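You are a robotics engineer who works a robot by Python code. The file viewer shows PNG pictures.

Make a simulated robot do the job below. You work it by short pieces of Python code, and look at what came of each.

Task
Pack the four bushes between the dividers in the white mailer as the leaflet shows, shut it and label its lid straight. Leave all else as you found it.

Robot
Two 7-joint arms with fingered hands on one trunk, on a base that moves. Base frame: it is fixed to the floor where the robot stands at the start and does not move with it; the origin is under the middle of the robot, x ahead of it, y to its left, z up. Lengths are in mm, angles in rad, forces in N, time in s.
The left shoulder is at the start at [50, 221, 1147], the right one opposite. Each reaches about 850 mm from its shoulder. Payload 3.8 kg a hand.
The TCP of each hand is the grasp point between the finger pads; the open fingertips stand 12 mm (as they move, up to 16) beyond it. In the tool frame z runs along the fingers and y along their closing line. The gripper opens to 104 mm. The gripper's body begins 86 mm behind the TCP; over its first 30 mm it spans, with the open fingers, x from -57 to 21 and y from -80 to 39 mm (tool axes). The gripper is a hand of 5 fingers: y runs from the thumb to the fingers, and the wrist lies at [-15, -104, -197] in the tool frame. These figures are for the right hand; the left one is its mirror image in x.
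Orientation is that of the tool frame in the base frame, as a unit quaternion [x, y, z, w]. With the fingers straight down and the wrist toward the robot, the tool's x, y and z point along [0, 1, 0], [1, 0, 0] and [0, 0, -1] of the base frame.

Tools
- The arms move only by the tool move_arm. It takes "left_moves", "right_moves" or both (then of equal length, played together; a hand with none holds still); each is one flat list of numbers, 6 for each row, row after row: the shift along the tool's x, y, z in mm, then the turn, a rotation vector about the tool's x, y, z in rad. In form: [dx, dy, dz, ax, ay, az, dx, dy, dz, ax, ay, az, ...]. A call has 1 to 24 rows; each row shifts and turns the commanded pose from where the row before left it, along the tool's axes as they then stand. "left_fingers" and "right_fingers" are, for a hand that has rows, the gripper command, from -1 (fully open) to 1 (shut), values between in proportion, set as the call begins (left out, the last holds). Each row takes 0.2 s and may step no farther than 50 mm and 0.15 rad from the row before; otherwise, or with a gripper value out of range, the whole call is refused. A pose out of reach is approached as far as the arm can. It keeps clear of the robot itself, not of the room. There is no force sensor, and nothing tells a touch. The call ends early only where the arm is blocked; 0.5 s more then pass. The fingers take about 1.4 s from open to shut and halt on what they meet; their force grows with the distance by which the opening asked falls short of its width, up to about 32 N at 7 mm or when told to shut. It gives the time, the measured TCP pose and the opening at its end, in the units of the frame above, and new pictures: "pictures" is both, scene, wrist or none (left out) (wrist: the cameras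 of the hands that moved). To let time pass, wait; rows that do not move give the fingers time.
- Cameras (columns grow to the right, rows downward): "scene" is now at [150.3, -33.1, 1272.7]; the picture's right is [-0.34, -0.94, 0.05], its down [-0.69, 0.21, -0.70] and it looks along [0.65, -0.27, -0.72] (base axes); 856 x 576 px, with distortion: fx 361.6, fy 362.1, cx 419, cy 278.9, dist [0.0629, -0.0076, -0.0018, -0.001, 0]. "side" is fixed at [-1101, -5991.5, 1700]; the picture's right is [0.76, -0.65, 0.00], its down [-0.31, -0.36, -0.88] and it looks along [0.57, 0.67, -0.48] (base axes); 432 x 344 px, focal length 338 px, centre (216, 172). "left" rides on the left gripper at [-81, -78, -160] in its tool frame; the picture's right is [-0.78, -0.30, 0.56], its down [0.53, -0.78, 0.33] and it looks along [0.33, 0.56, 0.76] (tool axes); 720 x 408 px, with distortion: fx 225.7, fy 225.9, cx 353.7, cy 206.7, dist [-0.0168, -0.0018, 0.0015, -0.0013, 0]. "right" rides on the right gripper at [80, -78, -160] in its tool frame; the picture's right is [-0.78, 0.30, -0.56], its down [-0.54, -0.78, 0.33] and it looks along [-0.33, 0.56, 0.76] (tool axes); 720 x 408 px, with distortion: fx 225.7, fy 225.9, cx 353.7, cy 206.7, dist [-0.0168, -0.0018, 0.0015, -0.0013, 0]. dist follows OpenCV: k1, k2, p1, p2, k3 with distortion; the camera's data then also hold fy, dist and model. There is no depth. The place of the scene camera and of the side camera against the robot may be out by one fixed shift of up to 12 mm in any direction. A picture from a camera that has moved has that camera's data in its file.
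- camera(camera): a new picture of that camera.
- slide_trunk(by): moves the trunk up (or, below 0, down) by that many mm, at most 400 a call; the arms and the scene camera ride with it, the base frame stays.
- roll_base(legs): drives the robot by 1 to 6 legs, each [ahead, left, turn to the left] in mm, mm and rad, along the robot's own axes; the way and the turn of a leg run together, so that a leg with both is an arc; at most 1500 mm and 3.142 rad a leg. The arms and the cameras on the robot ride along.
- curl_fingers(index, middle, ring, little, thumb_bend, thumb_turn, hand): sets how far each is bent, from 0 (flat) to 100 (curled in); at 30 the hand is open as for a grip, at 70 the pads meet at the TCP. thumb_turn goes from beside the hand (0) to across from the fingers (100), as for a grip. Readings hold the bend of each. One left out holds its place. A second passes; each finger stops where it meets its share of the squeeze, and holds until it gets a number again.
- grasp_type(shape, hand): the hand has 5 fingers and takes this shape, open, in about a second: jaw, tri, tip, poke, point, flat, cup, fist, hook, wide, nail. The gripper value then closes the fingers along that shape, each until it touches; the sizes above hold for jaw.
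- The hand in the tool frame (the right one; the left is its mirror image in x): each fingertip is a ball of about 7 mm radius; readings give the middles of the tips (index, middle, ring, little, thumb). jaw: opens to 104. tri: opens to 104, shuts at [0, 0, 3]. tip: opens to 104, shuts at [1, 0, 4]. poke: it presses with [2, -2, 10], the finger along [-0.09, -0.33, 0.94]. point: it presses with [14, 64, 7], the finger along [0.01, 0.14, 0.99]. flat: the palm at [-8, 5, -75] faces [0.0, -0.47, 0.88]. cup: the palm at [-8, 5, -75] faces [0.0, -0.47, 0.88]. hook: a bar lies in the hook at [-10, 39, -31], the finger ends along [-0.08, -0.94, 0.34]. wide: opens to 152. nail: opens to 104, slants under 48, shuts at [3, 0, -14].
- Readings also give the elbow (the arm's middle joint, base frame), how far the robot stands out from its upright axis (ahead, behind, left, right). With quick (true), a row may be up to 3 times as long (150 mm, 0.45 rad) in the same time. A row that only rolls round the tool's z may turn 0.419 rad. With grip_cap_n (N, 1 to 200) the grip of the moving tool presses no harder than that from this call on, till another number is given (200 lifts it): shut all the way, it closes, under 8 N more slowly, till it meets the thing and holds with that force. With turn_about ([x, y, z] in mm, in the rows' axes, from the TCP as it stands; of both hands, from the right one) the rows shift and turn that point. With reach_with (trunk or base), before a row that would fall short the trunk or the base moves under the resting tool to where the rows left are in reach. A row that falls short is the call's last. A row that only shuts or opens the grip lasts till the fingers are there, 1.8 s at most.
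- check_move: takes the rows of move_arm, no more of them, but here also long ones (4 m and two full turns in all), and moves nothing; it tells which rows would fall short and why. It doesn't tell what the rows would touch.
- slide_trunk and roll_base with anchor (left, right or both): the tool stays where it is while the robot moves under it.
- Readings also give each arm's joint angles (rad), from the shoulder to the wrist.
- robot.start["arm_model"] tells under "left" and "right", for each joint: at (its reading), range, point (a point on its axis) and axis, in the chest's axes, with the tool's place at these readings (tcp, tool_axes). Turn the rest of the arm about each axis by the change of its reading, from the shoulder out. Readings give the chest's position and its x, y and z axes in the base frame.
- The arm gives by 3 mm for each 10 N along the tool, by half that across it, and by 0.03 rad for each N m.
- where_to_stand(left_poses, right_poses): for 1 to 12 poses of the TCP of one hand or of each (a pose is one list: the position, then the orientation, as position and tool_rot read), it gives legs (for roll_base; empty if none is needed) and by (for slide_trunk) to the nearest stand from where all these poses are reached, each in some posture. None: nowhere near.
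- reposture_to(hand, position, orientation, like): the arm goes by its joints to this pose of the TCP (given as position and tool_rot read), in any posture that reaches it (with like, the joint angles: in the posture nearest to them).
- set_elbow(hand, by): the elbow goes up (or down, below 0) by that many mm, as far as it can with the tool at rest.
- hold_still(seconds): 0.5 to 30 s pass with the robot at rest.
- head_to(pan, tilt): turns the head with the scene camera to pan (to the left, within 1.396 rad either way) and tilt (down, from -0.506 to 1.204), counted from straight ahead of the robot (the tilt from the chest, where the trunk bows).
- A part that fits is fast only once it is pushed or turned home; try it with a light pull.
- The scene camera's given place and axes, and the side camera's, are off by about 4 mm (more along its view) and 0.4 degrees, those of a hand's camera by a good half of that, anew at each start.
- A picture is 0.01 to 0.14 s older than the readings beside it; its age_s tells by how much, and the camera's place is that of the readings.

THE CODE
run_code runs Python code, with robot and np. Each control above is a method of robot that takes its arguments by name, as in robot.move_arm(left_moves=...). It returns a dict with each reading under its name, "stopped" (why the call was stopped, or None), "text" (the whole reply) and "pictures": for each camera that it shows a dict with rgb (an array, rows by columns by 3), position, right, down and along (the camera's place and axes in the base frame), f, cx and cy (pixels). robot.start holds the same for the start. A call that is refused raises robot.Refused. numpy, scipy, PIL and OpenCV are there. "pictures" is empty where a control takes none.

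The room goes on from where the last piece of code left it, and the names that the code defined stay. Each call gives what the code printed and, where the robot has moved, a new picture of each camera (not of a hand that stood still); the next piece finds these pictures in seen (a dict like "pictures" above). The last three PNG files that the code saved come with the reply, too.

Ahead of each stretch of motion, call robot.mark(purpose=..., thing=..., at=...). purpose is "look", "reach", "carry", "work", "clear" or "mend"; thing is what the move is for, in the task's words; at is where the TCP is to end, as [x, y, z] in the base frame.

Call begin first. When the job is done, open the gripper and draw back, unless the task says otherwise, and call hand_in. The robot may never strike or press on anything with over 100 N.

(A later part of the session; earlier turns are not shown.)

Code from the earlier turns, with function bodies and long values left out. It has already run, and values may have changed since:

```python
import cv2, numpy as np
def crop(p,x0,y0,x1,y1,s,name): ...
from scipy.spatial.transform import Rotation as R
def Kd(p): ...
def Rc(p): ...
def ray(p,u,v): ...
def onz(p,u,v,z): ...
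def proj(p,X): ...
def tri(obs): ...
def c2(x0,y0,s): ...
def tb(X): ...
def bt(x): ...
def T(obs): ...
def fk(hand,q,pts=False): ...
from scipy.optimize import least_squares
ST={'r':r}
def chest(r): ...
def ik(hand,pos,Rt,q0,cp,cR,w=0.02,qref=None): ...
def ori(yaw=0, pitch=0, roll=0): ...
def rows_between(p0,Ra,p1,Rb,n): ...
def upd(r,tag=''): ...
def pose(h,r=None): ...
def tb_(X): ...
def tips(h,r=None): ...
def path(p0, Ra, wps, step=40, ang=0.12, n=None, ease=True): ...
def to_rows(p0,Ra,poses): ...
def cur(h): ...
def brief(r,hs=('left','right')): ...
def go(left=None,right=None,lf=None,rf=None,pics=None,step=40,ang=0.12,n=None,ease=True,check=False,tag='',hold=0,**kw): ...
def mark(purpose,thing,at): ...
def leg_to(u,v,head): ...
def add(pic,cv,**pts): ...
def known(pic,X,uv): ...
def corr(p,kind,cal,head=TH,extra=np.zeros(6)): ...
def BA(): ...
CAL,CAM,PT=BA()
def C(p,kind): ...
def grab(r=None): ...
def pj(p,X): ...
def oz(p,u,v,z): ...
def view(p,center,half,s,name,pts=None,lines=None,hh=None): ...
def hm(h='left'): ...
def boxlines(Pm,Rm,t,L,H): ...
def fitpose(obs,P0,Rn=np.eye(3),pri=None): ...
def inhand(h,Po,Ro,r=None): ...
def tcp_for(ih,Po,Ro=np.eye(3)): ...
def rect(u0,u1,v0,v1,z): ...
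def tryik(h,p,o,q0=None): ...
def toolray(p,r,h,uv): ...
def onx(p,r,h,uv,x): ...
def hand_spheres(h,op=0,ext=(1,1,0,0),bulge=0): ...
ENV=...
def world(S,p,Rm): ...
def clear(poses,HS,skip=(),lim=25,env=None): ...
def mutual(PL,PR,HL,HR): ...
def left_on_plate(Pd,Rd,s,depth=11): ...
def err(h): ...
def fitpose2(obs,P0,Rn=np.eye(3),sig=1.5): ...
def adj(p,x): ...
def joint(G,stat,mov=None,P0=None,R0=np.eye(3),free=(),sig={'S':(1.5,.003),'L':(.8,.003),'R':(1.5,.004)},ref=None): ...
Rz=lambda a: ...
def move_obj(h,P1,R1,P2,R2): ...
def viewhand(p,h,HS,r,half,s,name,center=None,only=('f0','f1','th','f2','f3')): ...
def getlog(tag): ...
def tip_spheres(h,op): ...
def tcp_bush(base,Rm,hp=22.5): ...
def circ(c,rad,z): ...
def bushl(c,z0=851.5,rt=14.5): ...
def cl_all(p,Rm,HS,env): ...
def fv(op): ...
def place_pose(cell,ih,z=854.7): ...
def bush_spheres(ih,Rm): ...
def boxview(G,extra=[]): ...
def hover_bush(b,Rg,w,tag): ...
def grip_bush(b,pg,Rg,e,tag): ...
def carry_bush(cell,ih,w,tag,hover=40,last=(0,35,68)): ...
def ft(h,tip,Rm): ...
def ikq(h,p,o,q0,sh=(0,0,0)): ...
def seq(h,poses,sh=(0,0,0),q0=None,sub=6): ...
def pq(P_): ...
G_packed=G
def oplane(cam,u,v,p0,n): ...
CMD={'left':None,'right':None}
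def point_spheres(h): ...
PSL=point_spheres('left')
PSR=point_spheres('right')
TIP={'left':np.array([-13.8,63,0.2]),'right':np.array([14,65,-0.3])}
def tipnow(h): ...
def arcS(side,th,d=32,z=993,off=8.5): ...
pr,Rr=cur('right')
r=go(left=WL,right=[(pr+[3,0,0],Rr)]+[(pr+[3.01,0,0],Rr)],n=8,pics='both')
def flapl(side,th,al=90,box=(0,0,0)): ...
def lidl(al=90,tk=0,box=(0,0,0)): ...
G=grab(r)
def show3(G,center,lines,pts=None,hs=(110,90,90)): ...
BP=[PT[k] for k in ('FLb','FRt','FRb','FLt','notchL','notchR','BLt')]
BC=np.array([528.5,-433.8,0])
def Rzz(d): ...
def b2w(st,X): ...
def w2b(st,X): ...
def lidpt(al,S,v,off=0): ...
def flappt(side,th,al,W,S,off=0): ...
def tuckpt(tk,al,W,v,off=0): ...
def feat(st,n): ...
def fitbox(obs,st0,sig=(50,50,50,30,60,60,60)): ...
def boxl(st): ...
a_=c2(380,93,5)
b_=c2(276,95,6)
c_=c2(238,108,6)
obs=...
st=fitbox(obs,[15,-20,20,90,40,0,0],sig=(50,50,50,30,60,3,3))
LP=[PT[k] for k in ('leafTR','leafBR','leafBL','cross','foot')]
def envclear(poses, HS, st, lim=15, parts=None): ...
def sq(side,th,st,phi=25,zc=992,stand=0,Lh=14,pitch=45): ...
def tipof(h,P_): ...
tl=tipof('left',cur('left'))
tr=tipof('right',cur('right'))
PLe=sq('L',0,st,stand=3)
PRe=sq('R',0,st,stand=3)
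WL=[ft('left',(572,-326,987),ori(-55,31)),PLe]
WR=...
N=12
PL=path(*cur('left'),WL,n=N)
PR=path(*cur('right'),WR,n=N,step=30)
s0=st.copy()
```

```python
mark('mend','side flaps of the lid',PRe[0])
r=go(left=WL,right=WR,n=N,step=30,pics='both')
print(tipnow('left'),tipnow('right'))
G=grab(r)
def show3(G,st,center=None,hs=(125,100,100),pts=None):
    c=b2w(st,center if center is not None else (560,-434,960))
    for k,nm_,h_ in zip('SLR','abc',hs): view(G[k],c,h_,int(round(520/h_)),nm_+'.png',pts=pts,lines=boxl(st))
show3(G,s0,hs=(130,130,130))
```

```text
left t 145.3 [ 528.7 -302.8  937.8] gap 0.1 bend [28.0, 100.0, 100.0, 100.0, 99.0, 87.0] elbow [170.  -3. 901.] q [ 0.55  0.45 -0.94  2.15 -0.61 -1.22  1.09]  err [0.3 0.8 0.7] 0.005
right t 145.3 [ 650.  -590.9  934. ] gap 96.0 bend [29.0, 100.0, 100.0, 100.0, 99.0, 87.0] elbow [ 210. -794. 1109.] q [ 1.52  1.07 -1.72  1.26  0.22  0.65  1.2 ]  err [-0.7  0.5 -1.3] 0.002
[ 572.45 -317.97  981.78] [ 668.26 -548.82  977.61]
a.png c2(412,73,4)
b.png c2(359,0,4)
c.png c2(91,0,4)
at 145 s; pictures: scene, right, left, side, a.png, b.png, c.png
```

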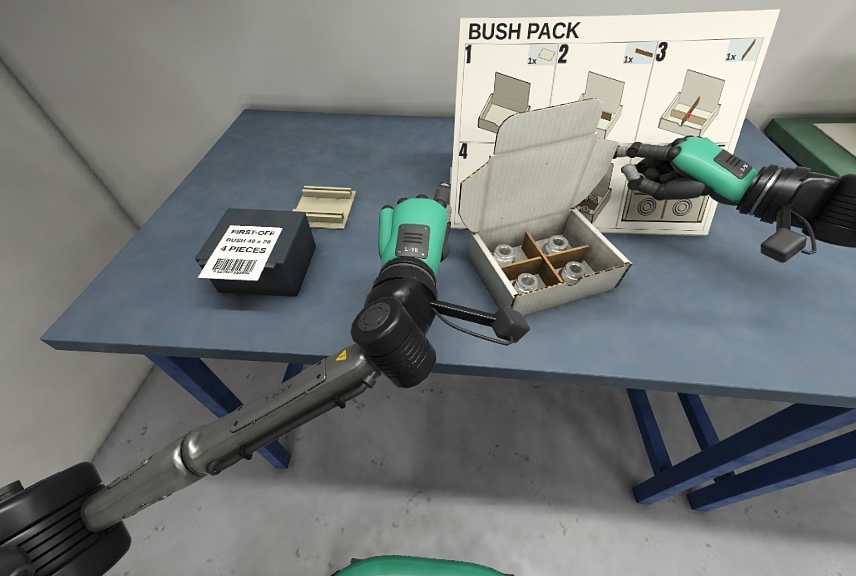

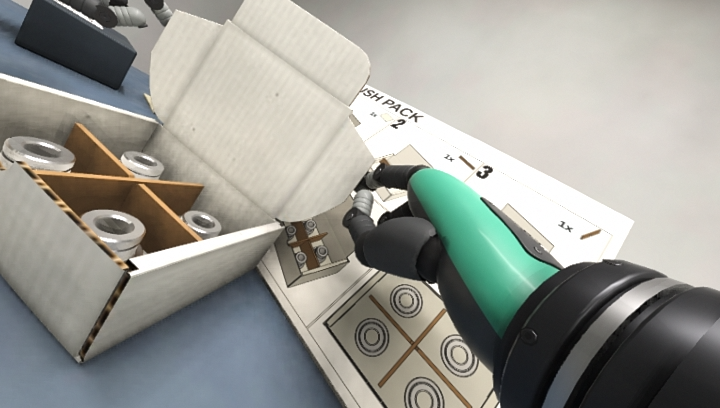

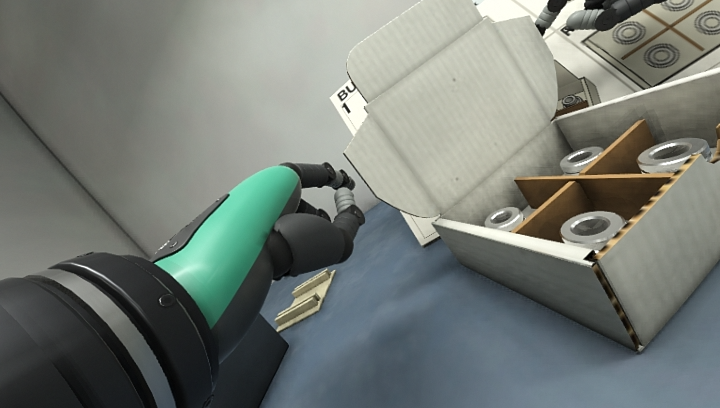

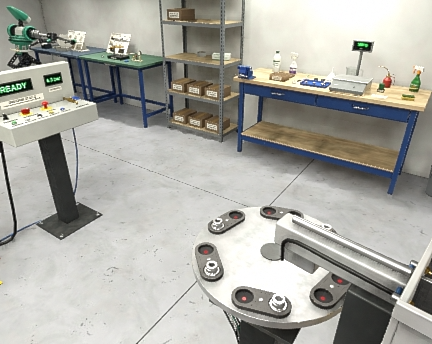

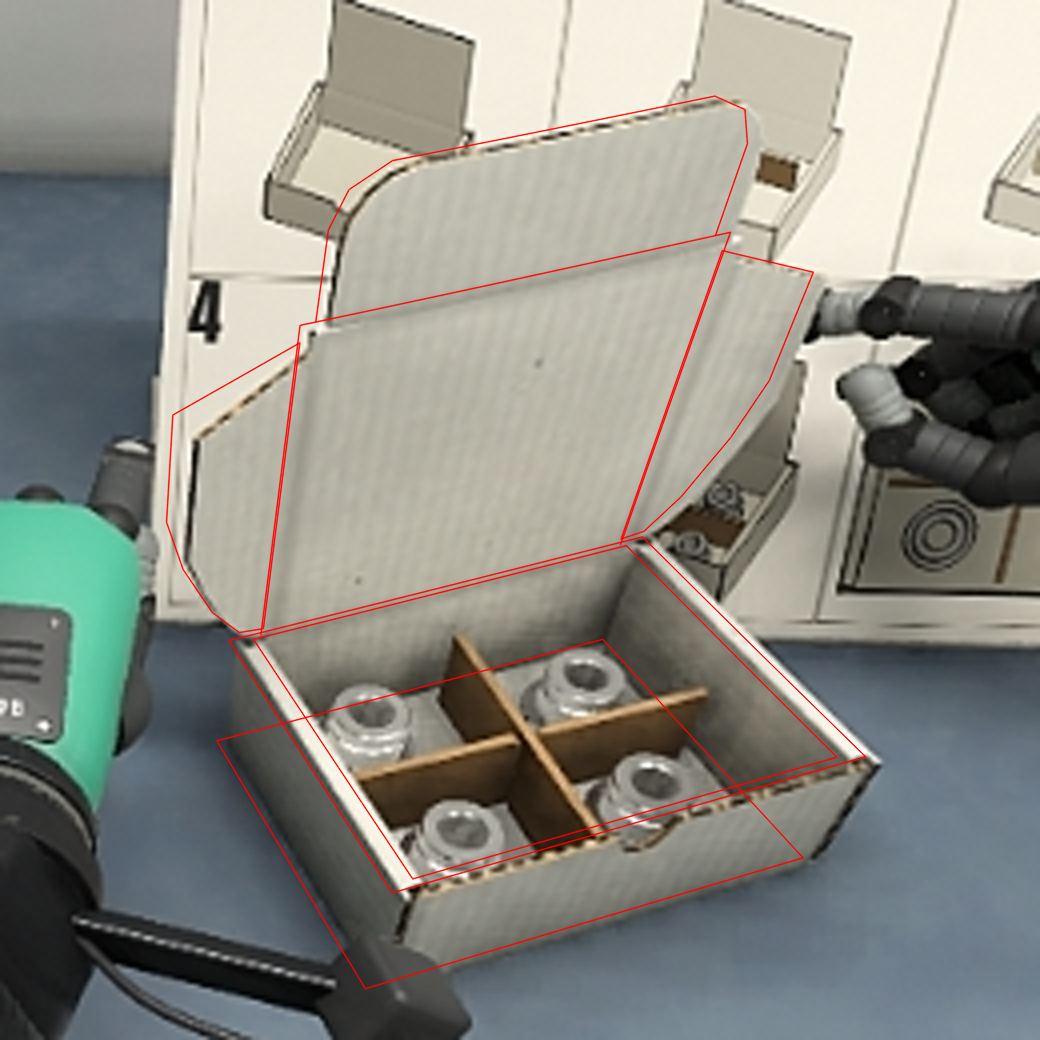

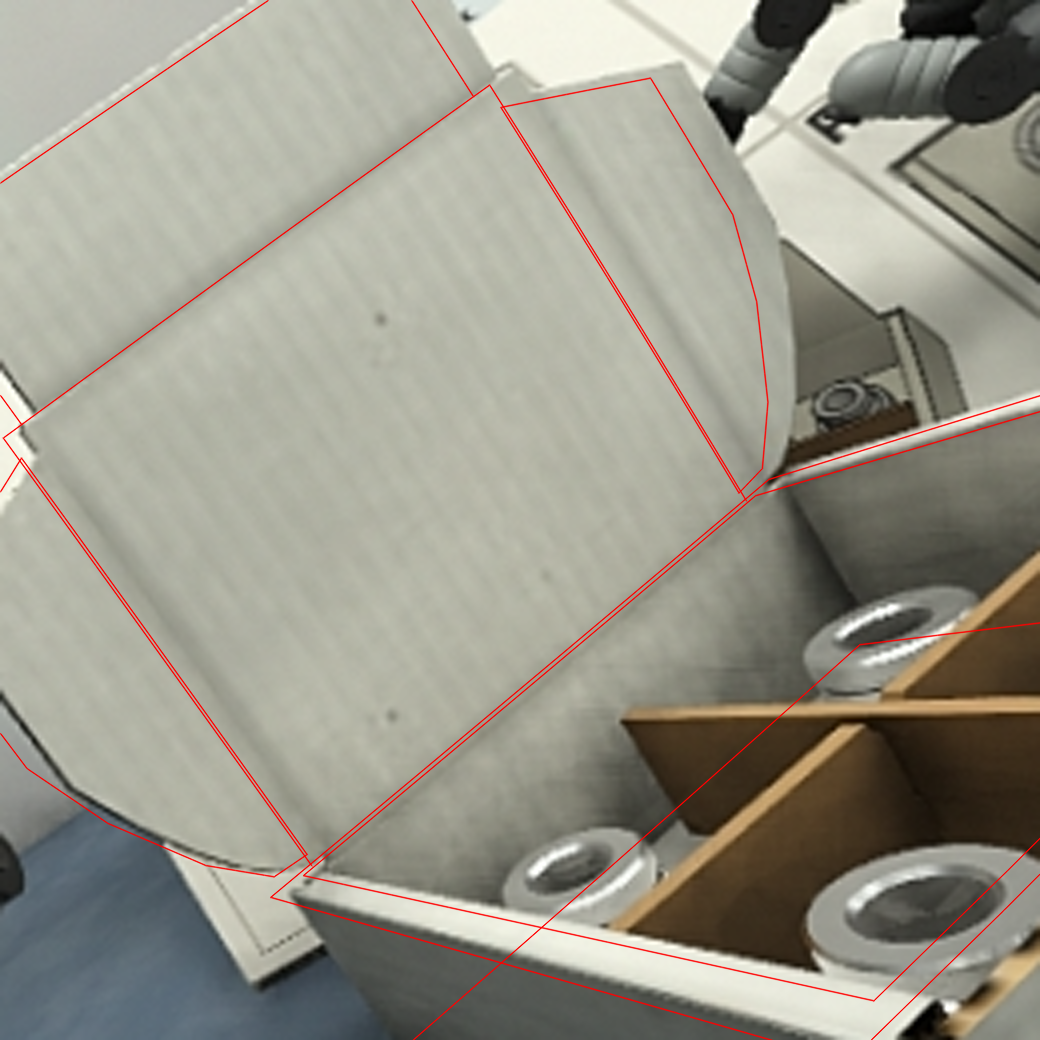

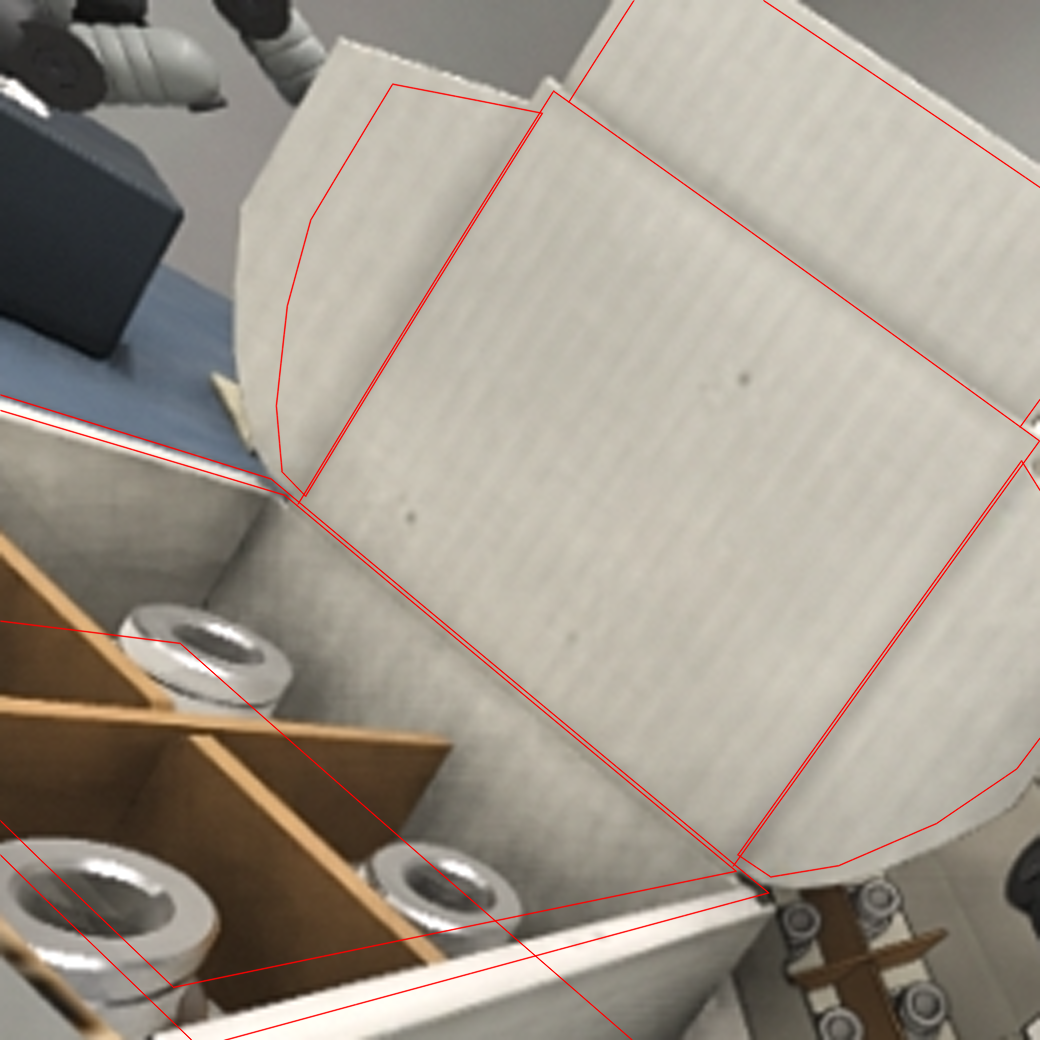

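```python
cv_=c2(444,128,4)
d2=oplane(G_packed['S'],*cv_(336,574),(590.5,0,0),(1,0,0));d1=oplane(G_packed['S'],*cv_(591,401),(590.5,0,0),(1,0,0));print(d1,d2)
DOT2=(d2[2]-905.5-(d1[2]-1001.4),d2[1]-(d1[1]+444.1));print(DOT2)
_feat=feat
def feat(st,n):
    if n=='dot2': return b2w(st,lidpt(st[3],DOT2[0],DOT2[1],-1.2))
    return _feat(st,n)
a_=c2(412,73,4);b_=c2(359,0,4);c_=c2(91,0,4)
obs={'S':(G['S'],{'lidTL':a_(310,331),'lidTR':a_(739,237),'flapL':a_(196,438),'flapR':a_(816,275),'dot1':a_(539,362),'dot2':a_(358,580),'FLt':a_(403,892),'FRt':a_(880,763),'FRb':a_(817,857),'notchL':a_(622,840),'notchR':a_(680,822),'BLt':a_(236,643)}),
 'L':(G['L'],{'dot1':b_(381,319),'dot2':b_(392,715),'lidTL':b_(20,430),'lidTR':b_(511,62),'flapR':b_(682,63),'flapL2':b_(72,790),'BLt':b_(291,895),'flapR2':b_(775,222)}),
 'R':(G['R'],{'dot1':c_(744,379),'dot2':c_(411,517),'lidTL':c_(550,78),'flapL':c_(341,38),'flapL2':c_(241,208),'BRt':c_(776,905)})}
st=fitbox(obs,s0,sig=(50,50,50,30,60,30,2))
for k in obs: print(k,{n:(pj(obs[k][0],feat(st,n))[0]-uv).round(1).tolist() for n,uv in obs[k][1].items()})
print('corners',[feat(st,n).round(1) for n in ('FLb','FRb','BLb','BRb')])
print(envclear([pose('left')],PSL,st),envclear([pose('right')],PSR,st,lim=30))
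view(G['L'],tipnow('left'),50,10,'a.png',lines=boxl(st),pts=[tipnow('left')])
view(G['R'],tipnow('right'),50,10,'b.png',lines=boxl(st),pts=[tipnow('right')])
view(G['S'],b2w(st,(560,-434,960)),130,4,'c.png',lines=boxl(st),pts=[tipnow('right'),tipnow('left')])
```

```text
[ 590.5  -445.04 1000.76] [ 590.5  -390.97  925.11]
(np.float64(20.25180404979062), np.float64(-390.02185223426835))
state du,dv,yaw,lid,flapL,flapR,tuck [ 14.6 -34.8  23.7  91.6  15.4   1.6   0. ] shifts [-0.5 -0.8  1.5  1.   1.7  1.4] rms 1.63
S {'lidTL': [0.6, 0.8], 'lidTR': [0.9, 0.1], 'flapL': [1.3, 1.7], 'flapR': [3.1, 1.1], 'dot1': [0.0, 0.6], 'dot2': [0.5, 0.6], 'FLt': [0.7, 3.4], 'FRt': [0.3, 0.6], 'FRb': [-0.8, 1.9], 'notchL': [-1.2, -0.4], 'notchR': [-0.6, 0.2], 'BLt': [1.1, 2.1]}
L {'dot1': [-1.3, -0.7], 'dot2': [-1.0, -1.0], 'lidTL': [-1.8, -1.6], 'lidTR': [-1.1, 1.4], 'flapR': [-1.6, -1.0], 'flapL2': [-5.0, -7.6], 'BLt': [-0.2, 0.4], 'flapR2': [-4.2, -6.1]}
R {'dot1': [-1.7, -1.7], 'dot2': [-1.4, -2.5], 'lidTL': [-2.7, -0.8], 'flapL': [-1.9, -0.9], 'flapL2': [1.5, -7.0], 'BRt': [-1.9, -0.6]}
corners [array([ 449.6, -413.2,  852.2]), array([ 519.2, -574.5,  852.2]), array([ 566.1, -360.7,  851.5]), array([ 638. , -524.3,  851.5])]
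{'flapL': (12.6, 'f0', 0)} {'flapR': (1.7, 'f0', 0), 'leaflet': (27.7, 'tip', 0)}
a.png c2(299,134,10)
b.png c2(307,137,10)
c.png c2(415,75,4)
at 145 s; pictures: a.png, b.png, c.png
```

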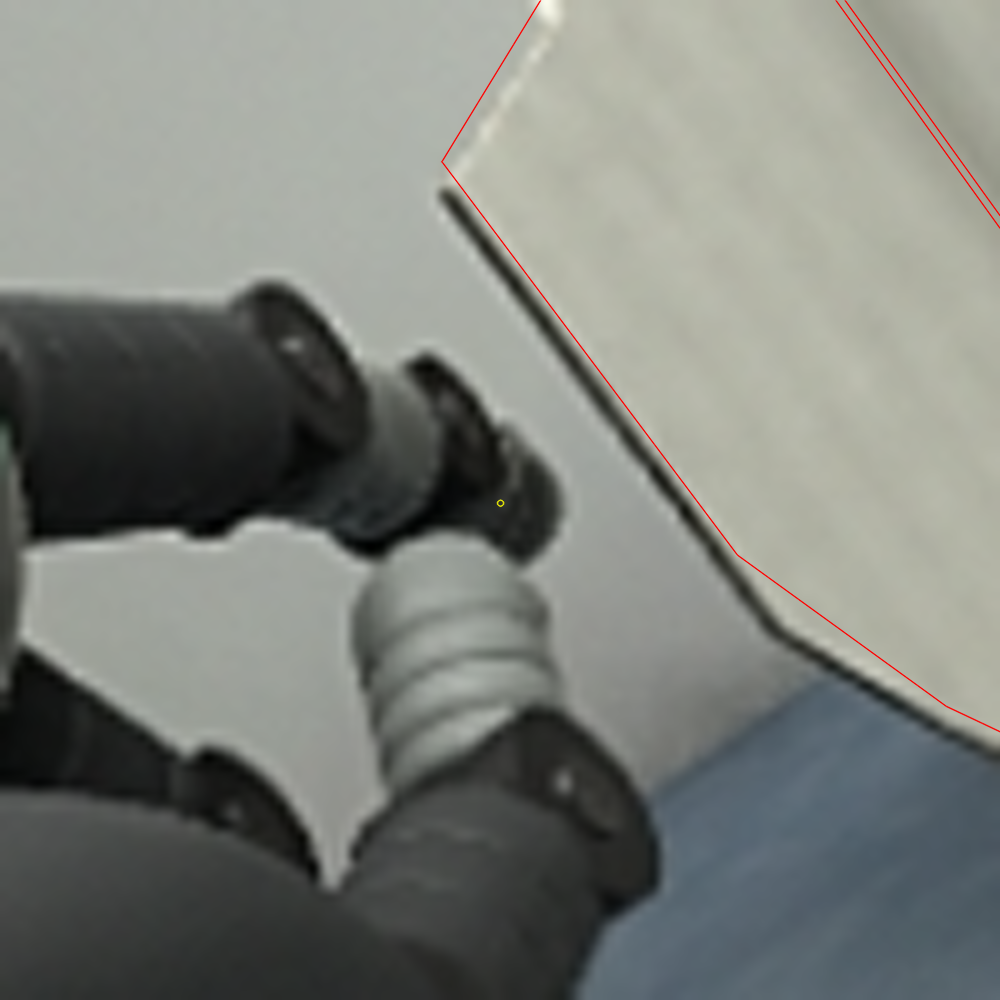

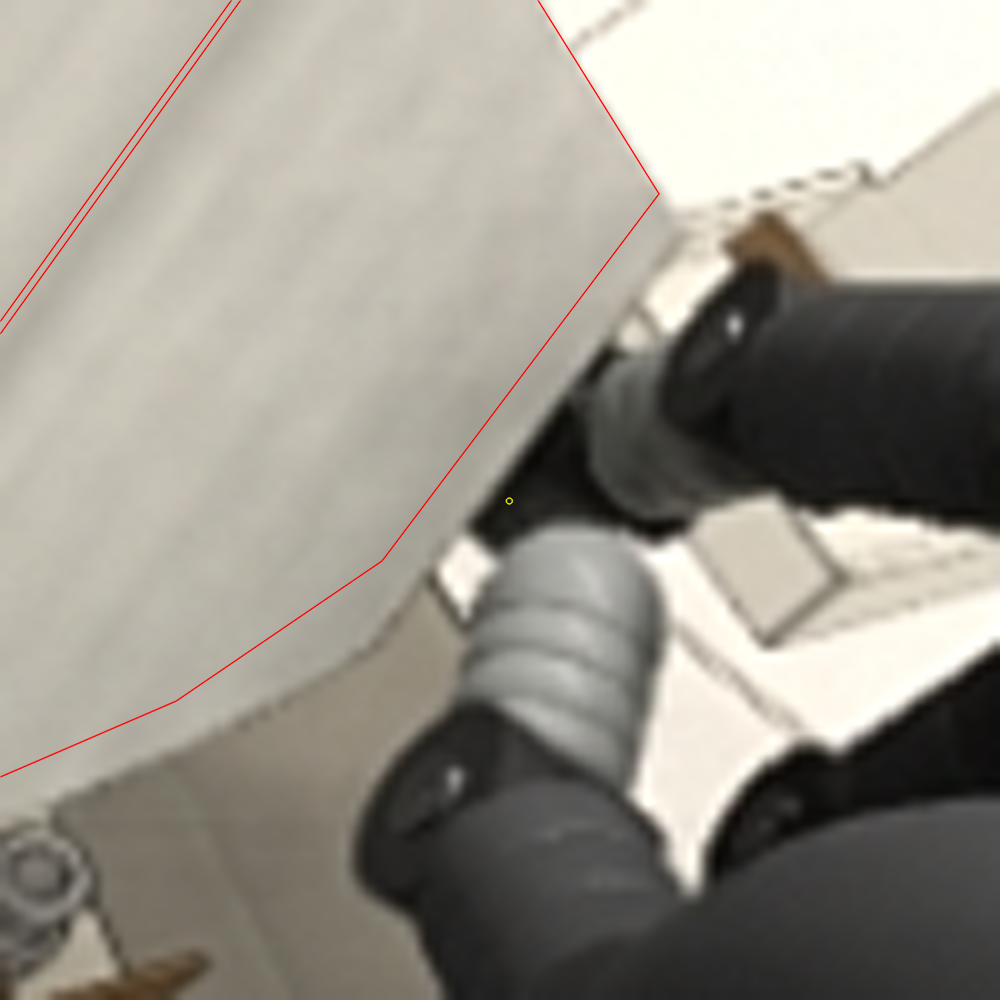

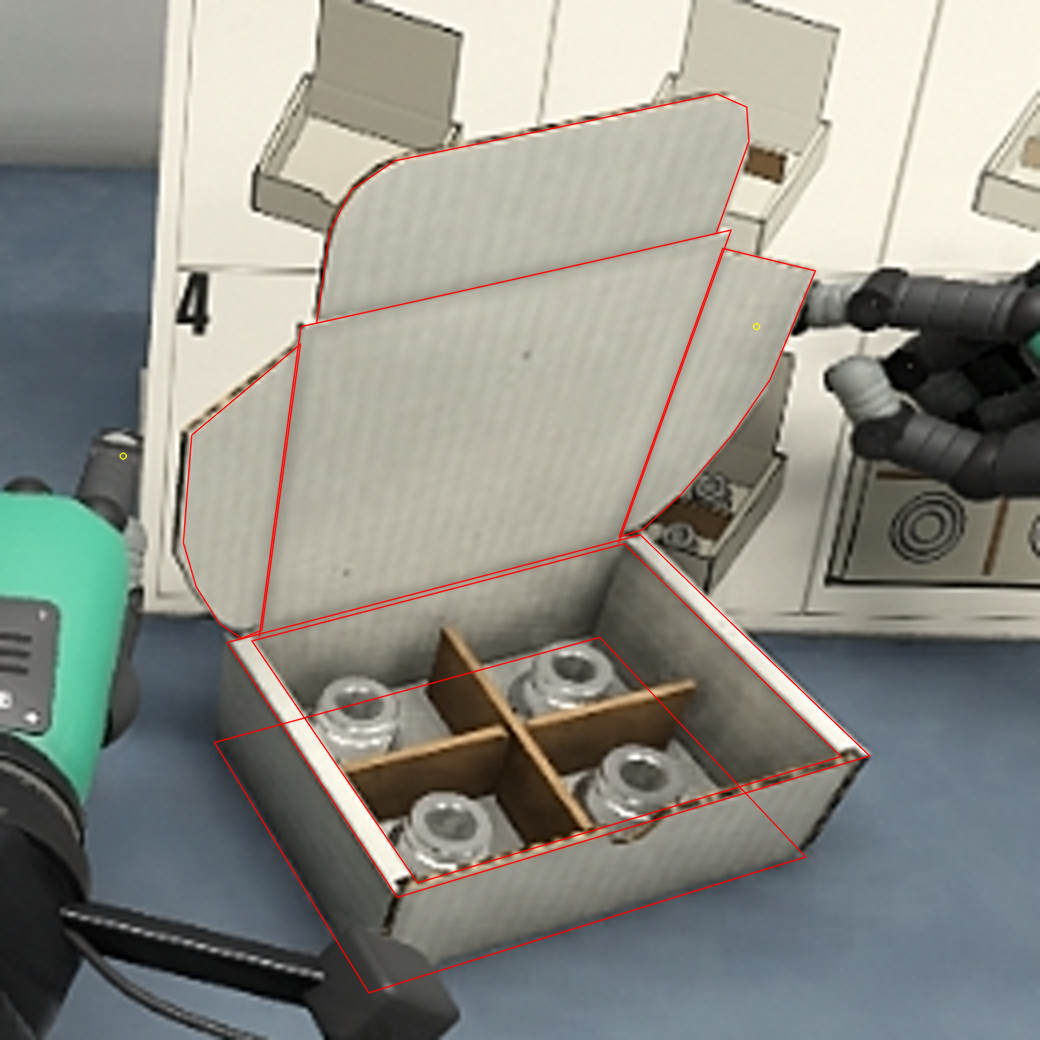

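```python
from scipy.optimize import minimize
def edge2(x,sd):
    sg=1 if sd=='L' else -1;t=x[4 if sd=='L' else 5];ps=x[2]
    p=np.array([63.2-x[3]-43*np.sin(t),sg*(77+43*np.cos(t))]);c,s=np.cos(ps),np.sin(ps)
    return np.array([x[0]+c*p[0]-s*p[1],x[1]+s*p[0]+c*p[1]])
def simsq(nom,Mt,rho=90,M=80,dl=15,hard=0.1,x0=None,verbose=True):
    Ft=Mt*M/rho;k=M/np.radians(dl);kl=1.3*k/87**2;Fl=1.3*M/87
    x=np.array([14.6,-34.8,np.radians(23.7),0,np.radians(15),0.]);pl=np.array([0,np.radians(15),0.]);out=[]
    sc=np.array([1,1,.01,1,.02,.02])
    for n_ in nom:
        xn=np.array([n_[0],n_[1],np.radians(n_[2]),0,np.radians(n_[3]),np.radians(n_[4])]);tg=[edge2(xn,'L'),edge2(xn,'R')]
        def hub(e,k_,Y): a=abs(e);return .5*k_*e*e if k_*a<Y else Y*a-Y*Y/2/k_+.5*hard*k_*(a-Y/k_)**2*0
        def E(z):
            y=x+z*sc;d=y-x
            return Ft*np.sqrt(d[0]**2+d[1]**2+(rho*d[2])**2+1e-4)+hub(y[3]-pl[0],kl,Fl)+hub(y[4]-pl[1],k,M)+hub(y[5]-pl[2],k,M)+sum(.5*1.5*np.sum((edge2(y,s_)-t_)**2) for s_,t_ in zip('LR',tg))
        z=minimize(E,np.zeros(6),method='BFGS').x;x=x+z*sc
        for i,(j,e) in enumerate([(3,Fl/kl),(4,M/k),(5,M/k)]): pl[i]=np.clip(pl[i],x[j]-e,x[j]+e)
        F=[1.5*(t_-edge2(x,s_)) for s_,t_ in zip('LR',tg)];c,s=np.cos(xn[2]),np.sin(xn[2]);F=[np.array([c*f[0]+s*f[1],-s*f[0]+c*f[1]]) for f in F]
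        out.append(np.r_[x[0],x[1],np.degrees(x[2]),x[3],np.degrees(x[4:]),-F[0][1],-F[0][0],F[1][1],-F[1][0]])
    return np.array(out)
def interp_rows(K,n=8):
    K=np.array(K,float);return np.concatenate([np.linspace(K[i],K[i+1],n,endpoint=False) for i in range(len(K)-1)]+[K[-1:]])
np.set_printoptions(precision=1,suppress=True,linewidth=150)
plans={'A':[(14.6,-34.8,23.7,15,0),(12,-30,19,20,15),(6,-18,10,36,36),(0,-6,2,60,60),(0,-4,0,95,95)],
       'B':[(14.6,-34.8,23.7,15,0),(8,-32,21,20,18),(-2,-28,17,40,40),(-4,-15,8,62,62),(-4,-4,0,95,95)]}
for nm_,K in plans.items():
    for Mt in (0.7,1.2,2.3):
        o=simsq(interp_rows(K),Mt);print(nm_,Mt,'cols du dv yaw lidmm thL thR PL fL PR fR');print(o[8::8])
```

```text
A 0.7 cols du dv yaw lidmm thL thR PL fL PR fR
[[  9.9 -29.4  17.8   3.3  16.7   4.4   1.5  -0.2   1.9   0.4]
 [  0.   -9.2   4.5   1.3  44.1  10.3   3.3  -0.2   3.7   0.3]
 [ -5.6  21.   -8.5   3.5  90.    8.3   1.9  -0.2   2.5   0.2]
 [-21.8  39.2  -2.3   8.2 161.3  11.    6.8   0.6   6.8  -0.2]]
A 1.2 cols du dv yaw lidmm thL thR PL fL PR fR
[[ 11.2 -30.1  18.6   4.   14.9   6.8   1.4  -0.4   2.1   0.6]
 [  5.6 -21.4  11.9   2.3  25.2  36.4   3.3  -0.2   2.8   0.3]
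 [  4.6 -25.6   9.3   8.5  24.5  83.1   2.5  -0.1   1.8   0.5]
 [ -6.3 -34.1  -0.8   6.4  48.1 137.7   3.   -0.5   3.7   0.8]]
A 2.3 cols du dv yaw lidmm thL thR PL fL PR fR
[[ 12.8 -32.   20.3   4.5  10.9  11.7   1.1  -0.8   2.4   1. ]
 [ 10.5 -28.4  16.2   6.   12.4  49.2   1.   -0.7   1.6   1.1]
 [  8.2 -28.5  11.1  13.3  17.1  87.5   1.8  -0.6   1.6   1.3]
 [  1.4 -33.2  -0.2  12.4  49.9 134.7   3.3  -1.    4.2   1.6]]
B 0.7 cols du dv yaw lidmm thL thR PL fL PR fR
[[  7.9 -29.7  19.1   5.9  18.2   5.2   1.7  -0.1   2.1   0.4]
 [ -6.9 -16.2  10.1   4.2  53.2   9.6   2.7  -0.1   3.2   0.3]
 [-14.7  12.7  -2.7   1.9  93.7   8.1   1.9  -0.2   2.4   0.2]
 [-25.9  38.8  -2.    7.8 161.   12.1   6.7   0.6   6.8  -0.2]]
B 1.2 cols du dv yaw lidmm thL thR PL fL PR fR
[[  9.9 -30.   19.9   7.4  16.6   7.6   1.6  -0.2   2.3   0.6]
 [  5.5 -26.5  17.4   9.8  34.7  37.2   2.7   0.4   2.9   0.2]
 [  3.7 -32.3  14.3   9.   30.2  83.5   2.4  -0.1   1.8   0.5]
 [ -9.8 -34.   -0.8   6.8  48.3 137.5   3.   -0.5   3.7   0.8]]
B 2.3 cols du dv yaw lidmm thL thR PL fL PR fR
[[ 12.3 -31.7  21.6   8.5  12.6  12.8   1.2  -0.6   2.7   1. ]
 [ 11.5 -30.9  21.   14.6  23.3  47.9   2.7  -0.2   1.7   0.9]
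 [  9.4 -35.1  16.4  16.   21.   88.7   2.4  -0.5   1.7   1.2]
 [ -3.4 -36.   -0.2  14.2  44.4 139.5   3.6  -0.9   4.7   1.6]]
at 145 s; pictures: none, as the robot has not moved
```

```python
def S7(du,dv,yw,fl,fr,al=90,tk=0): return np.array([du,dv,yw,al,fl,fr,tk],float)
K1=[S7(14.6,-34.8,23.7,15,1),S7(12.5,-31,21,28,2),S7(9.5,-25,17,43,2),S7(6,-18,12,58,3)]
WL=[sq('L',s[4],s,stand=(0 if i==0 else -1)) for i,s in enumerate(K1)]
WR=[sq('R',s[5],s,stand=(0.5 if i==0 else -1)) for i,s in enumerate(K1)]
for a,b,s in zip(WL,WR,K1): print(tipof('left',a),tipof('right',b),envclear([a],PSL,s),envclear([b],PSR,s))
print(tipof('left',cur('left')),tipof('right',cur('right')))
def go2(WL,WR,sub=2,first=None,pics='both',**kw):
    # both hands through matching key poses, sub rows between keys
    rows={}
    for h,W in (('left',WL),('right',WR)):
        if W is None: continue
        p,Ra=cur(h);PS=[]
        for i,w in enumerate(W):
            n=(sub[i] if hasattr(sub,'__len__') else sub)
            PS+=path(p,Ra,[w],n=n,ease=False);p,Ra=w
        rows[h]=PS
    a_={h+'_moves':to_rows(*cur(h),rows[h]) for h in rows}
    if kw.pop('check',False): print(robot.check_move(**a_)['text'][:400]);return rows
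    r=robot.move_arm(**a_,pictures=pics,**kw);upd(r,'')
    for h in rows: CMD[h]=None if r['stopped'] else rows[h][-1]
    brief(r,list(rows));return r
mark('work','left side flap of the lid',WL[-1][0])
r=go2(WL,WR,sub=2)
G=grab(r);print(tipnow('left'),tipnow('right'))
show3(G,K1[-1],hs=(130,130,130))
```

```text
[ 557.5 -331.4  981.5] [ 664.8 -549.4  981.5] {'flapL': (0.1, 'f0', 0)} {'flapR': (0.8, 'f0', 0)}
[ 554.6 -336.   981.5] [ 657.  -550.5  981.5] {'flapL': (-0.9, 'f0', 0)} {'flapR': (-0.6, 'f0', 0)}
[ 553.7 -340.2  981.5] [ 647.7 -552.4  981.5] {'flapL': (-1.1, 'f0', 0)} {'flapR': (-0.6, 'f0', 0)}
[ 555.3 -345.   981.5] [ 634.9 -554.7  981.5] {'flapL': (-1.2, 'f0', 0)} {'flapR': (-0.6, 'f0', 0)}
[ 572.7 -318.8  981.5] [ 670.8 -547.9  981.5]
left t 147.3 [ 515.  -320.2  938. ] gap 96.1 bend [29.0, 100.0, 100.0, 100.0, 99.0, 87.0] elbow [166.  21. 916.] q [ 0.6  0.6 -0.9  2.2 -0.5 -1.   1.1]  err [0.1 1.3 0.9] 0.010
right t 147.3 [ 606.8 -595.   934.3] gap 0.0 bend [28.0, 100.0, 100.0, 100.0, 99.0, 87.0] elbow [ 150. -825. 1111.] q [ 1.3  1.3 -1.5  1.7  0.5  0.3  0.9]  err [ 0.  -1.6 -1. ] 0.007
[ 554.9 -343.2  982.2] [ 634.3 -556.8  979. ]
a.png c2(407,80,4)
b.png c2(316,12,4)
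c.png c2(94,0,4)
at 147 s; pictures: scene, right, left, side, a.png, b.png, c.png
```

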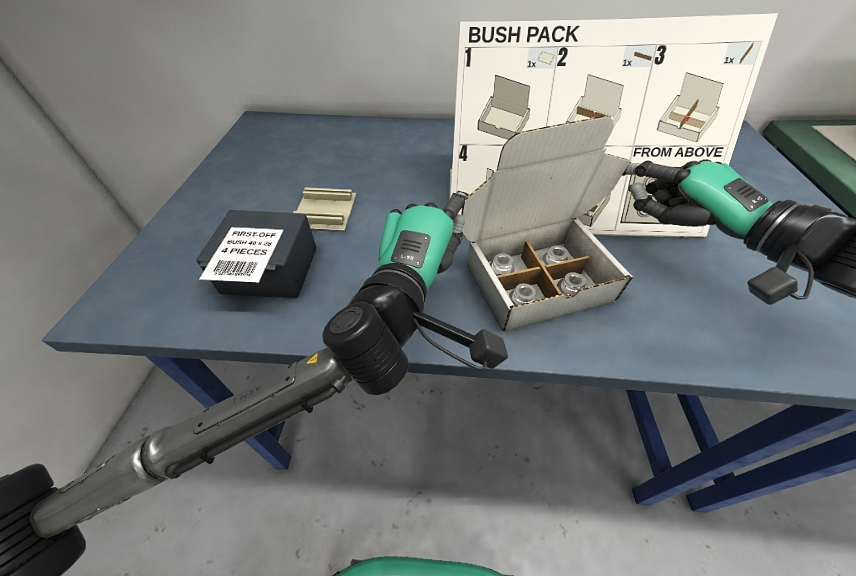

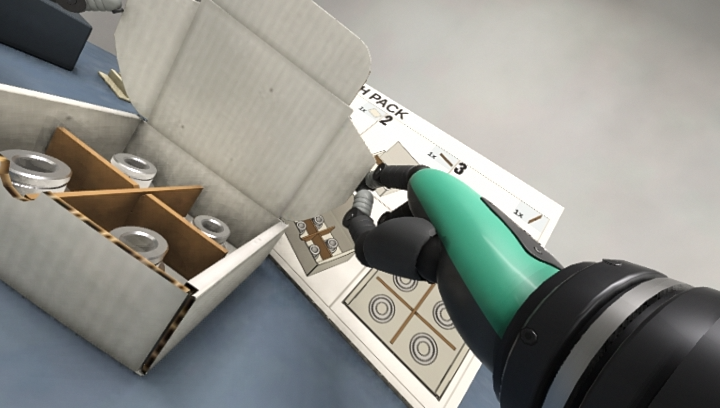

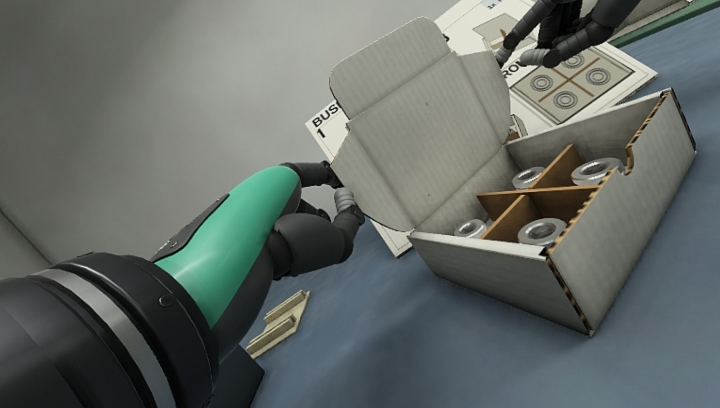

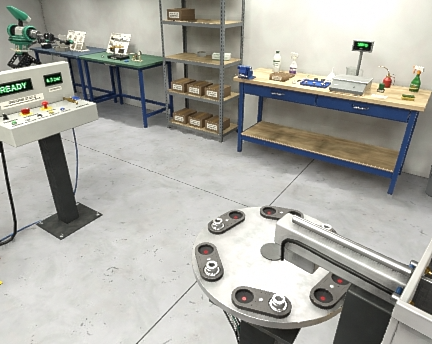

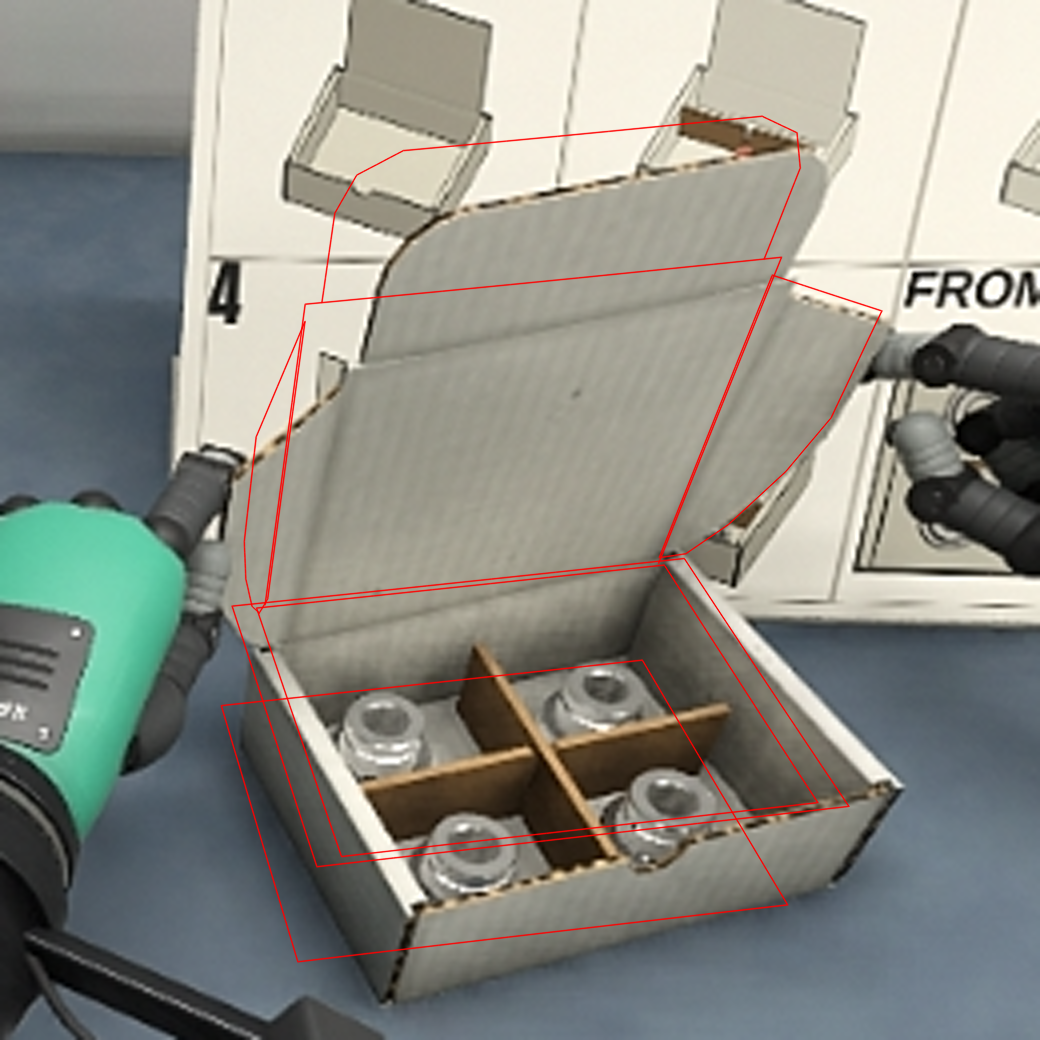

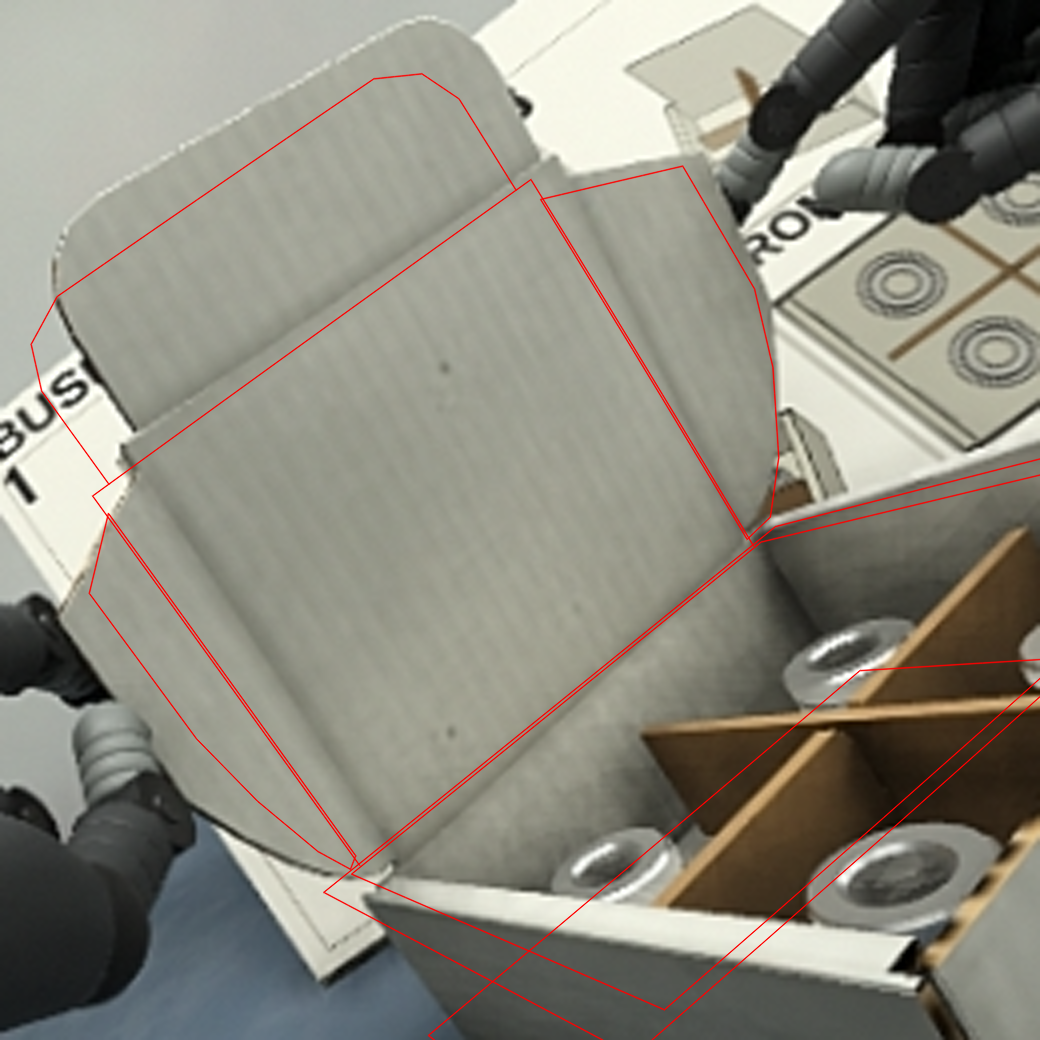

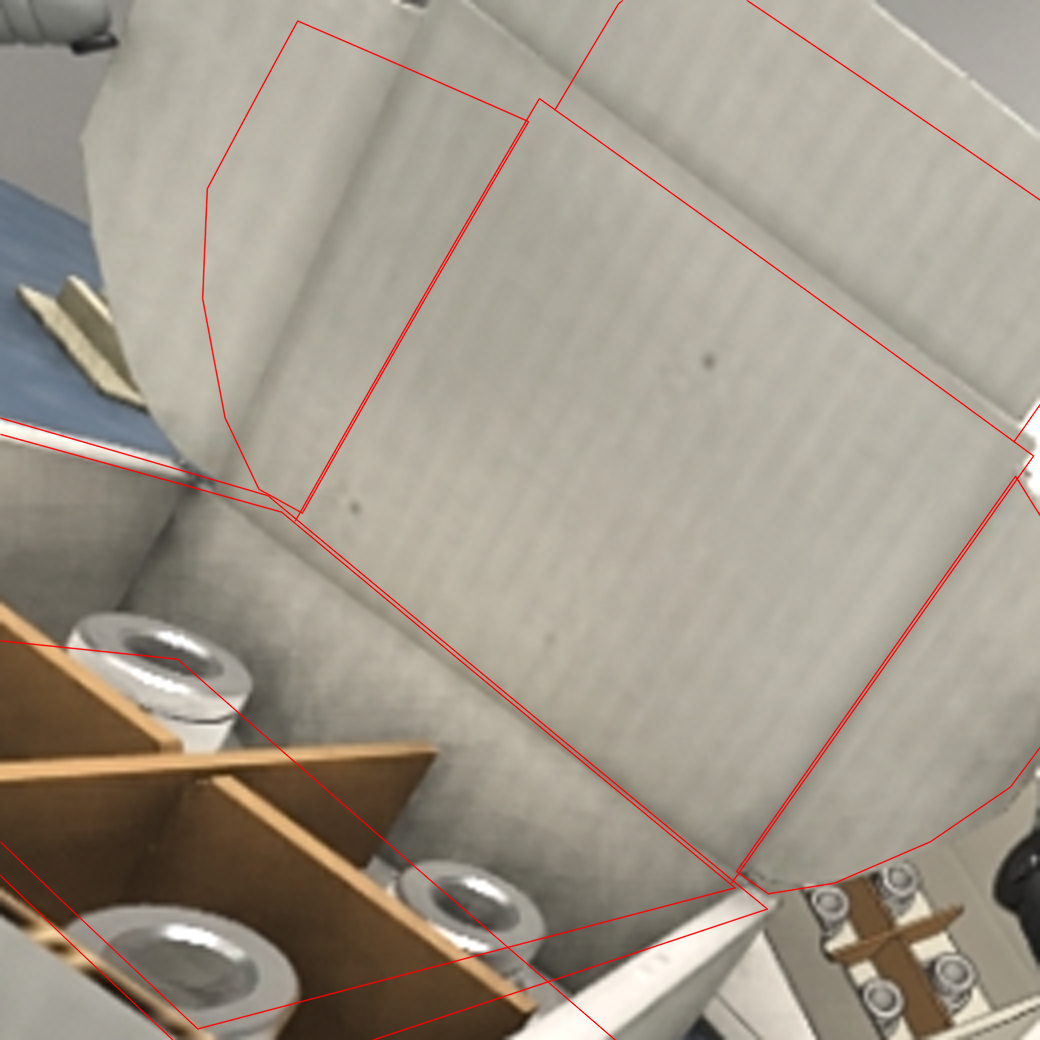

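```python
_feat2=feat
def feat(st,n):
    if n=='flapL2': return b2w(st,flappt('L',st[4],st[3],43.3,56.5))
    if n=='flapR2': return b2w(st,flappt('R',st[5],st[3],43.3,56.5))
    if n=='FLt': return b2w(st,[466,-344.5,905.5])
    return _feat2(st,n)
a_=c2(407,80,4);b_=c2(316,12,4);c_=c2(94,0,4)
obs={'S':(G['S'],{'lidTL':a_(343,364),'lidTR':a_(793,279),'flapL':a_(231,478),'flapR':a_(890,324),'dot1':a_(576,393),'dot2':a_(378,592),'FLt':a_(412,912),'FLb':a_(385,1003),'FRt':a_(903,790),'FRb':a_(838,882),'notchL':a_(622,860),'notchR':a_(684,846),'BLt':a_(249,653)}),
 'L':(G['L'],{'dot1':b_(445,368),'dot2':b_(451,733),'lidTL':b_(122,448),'lidTR':b_(555,155),'flapR':b_(702,155),'flapL':b_(58,612),'BLt':b_(363,897)}),
 'R':(G['R'],{'dot1':c_(708,361),'dot2':c_(355,508),'flapL2':c_(82,140),'BRt':c_(778,900)})}
st=fitbox(obs,st,sig=(50,50,50,30,60,30,2))
print('corners',[feat(st,n).round(1) for n in ('FLb','FRb','BLb','BRb')])
print(envclear([pose('left')],PSL,st),envclear([pose('right')],PSR,st,lim=30))
for h,sd,th in (('left','L',st[4]),('right','R',st[5])):
    print(h,'tips in box frame',w2b(st,tips(h))[[0,4]],'edge',flappt(sd,th,st[3],43,88), ST['r'][h+'_fingertips'][0], 'cmd tip',w2b(st,tipof(h,cur(h))))
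view(G['L'],tipnow('left'),50,10,'a.png',lines=boxl(st),pts=[tipnow('left')])
view(G['R'],tipnow('right'),50,10,'b.png',lines=boxl(st),pts=[tipnow('right')])
view(G['S'],b2w(st,(560,-434,960)),130,4,'c.png',lines=boxl(st),pts=[tipnow('right'),tipnow('left')])
```

```text
state du,dv,yaw,lid,flapL,flapR,tuck [ -1.7 -31.   21.6  85.1  21.5   9.4   0. ] shifts [-0.1  0.1  0.2 -1.1  1.  -1.5] rms 0.64
corners [array([ 435.5, -405.9,  852.2]), array([ 499. , -569.8,  852.2]), array([ 553.8, -357.9,  851.5]), array([ 619.6, -524. ,  851.5])]
{'flapL': (-1.9, 'f0', 0)} {'flapR': (0.9, 'f0', 0)}
left tips in box frame [[ 599.4 -331.1  982.2]
 [ 562.5 -311.   978.7]] edge [ 568.4 -317.3  991.8] [-14.0, 62.3, 0.2] cmd tip [ 599.1 -332.9  981.5]
right tips in box frame [[ 594.6 -558.9  979. ]
 [ 552.4 -566.4  975.6]] edge [ 577.1 -553.9  992.6] [14.3, 63.3, -0.1] cmd tip [ 595.9 -557.2  981.5]
a.png c2(300,136,10)
b.png c2(309,139,10)
c.png c2(414,84,4)
at 147 s; pictures: a.png, b.png, c.png
```

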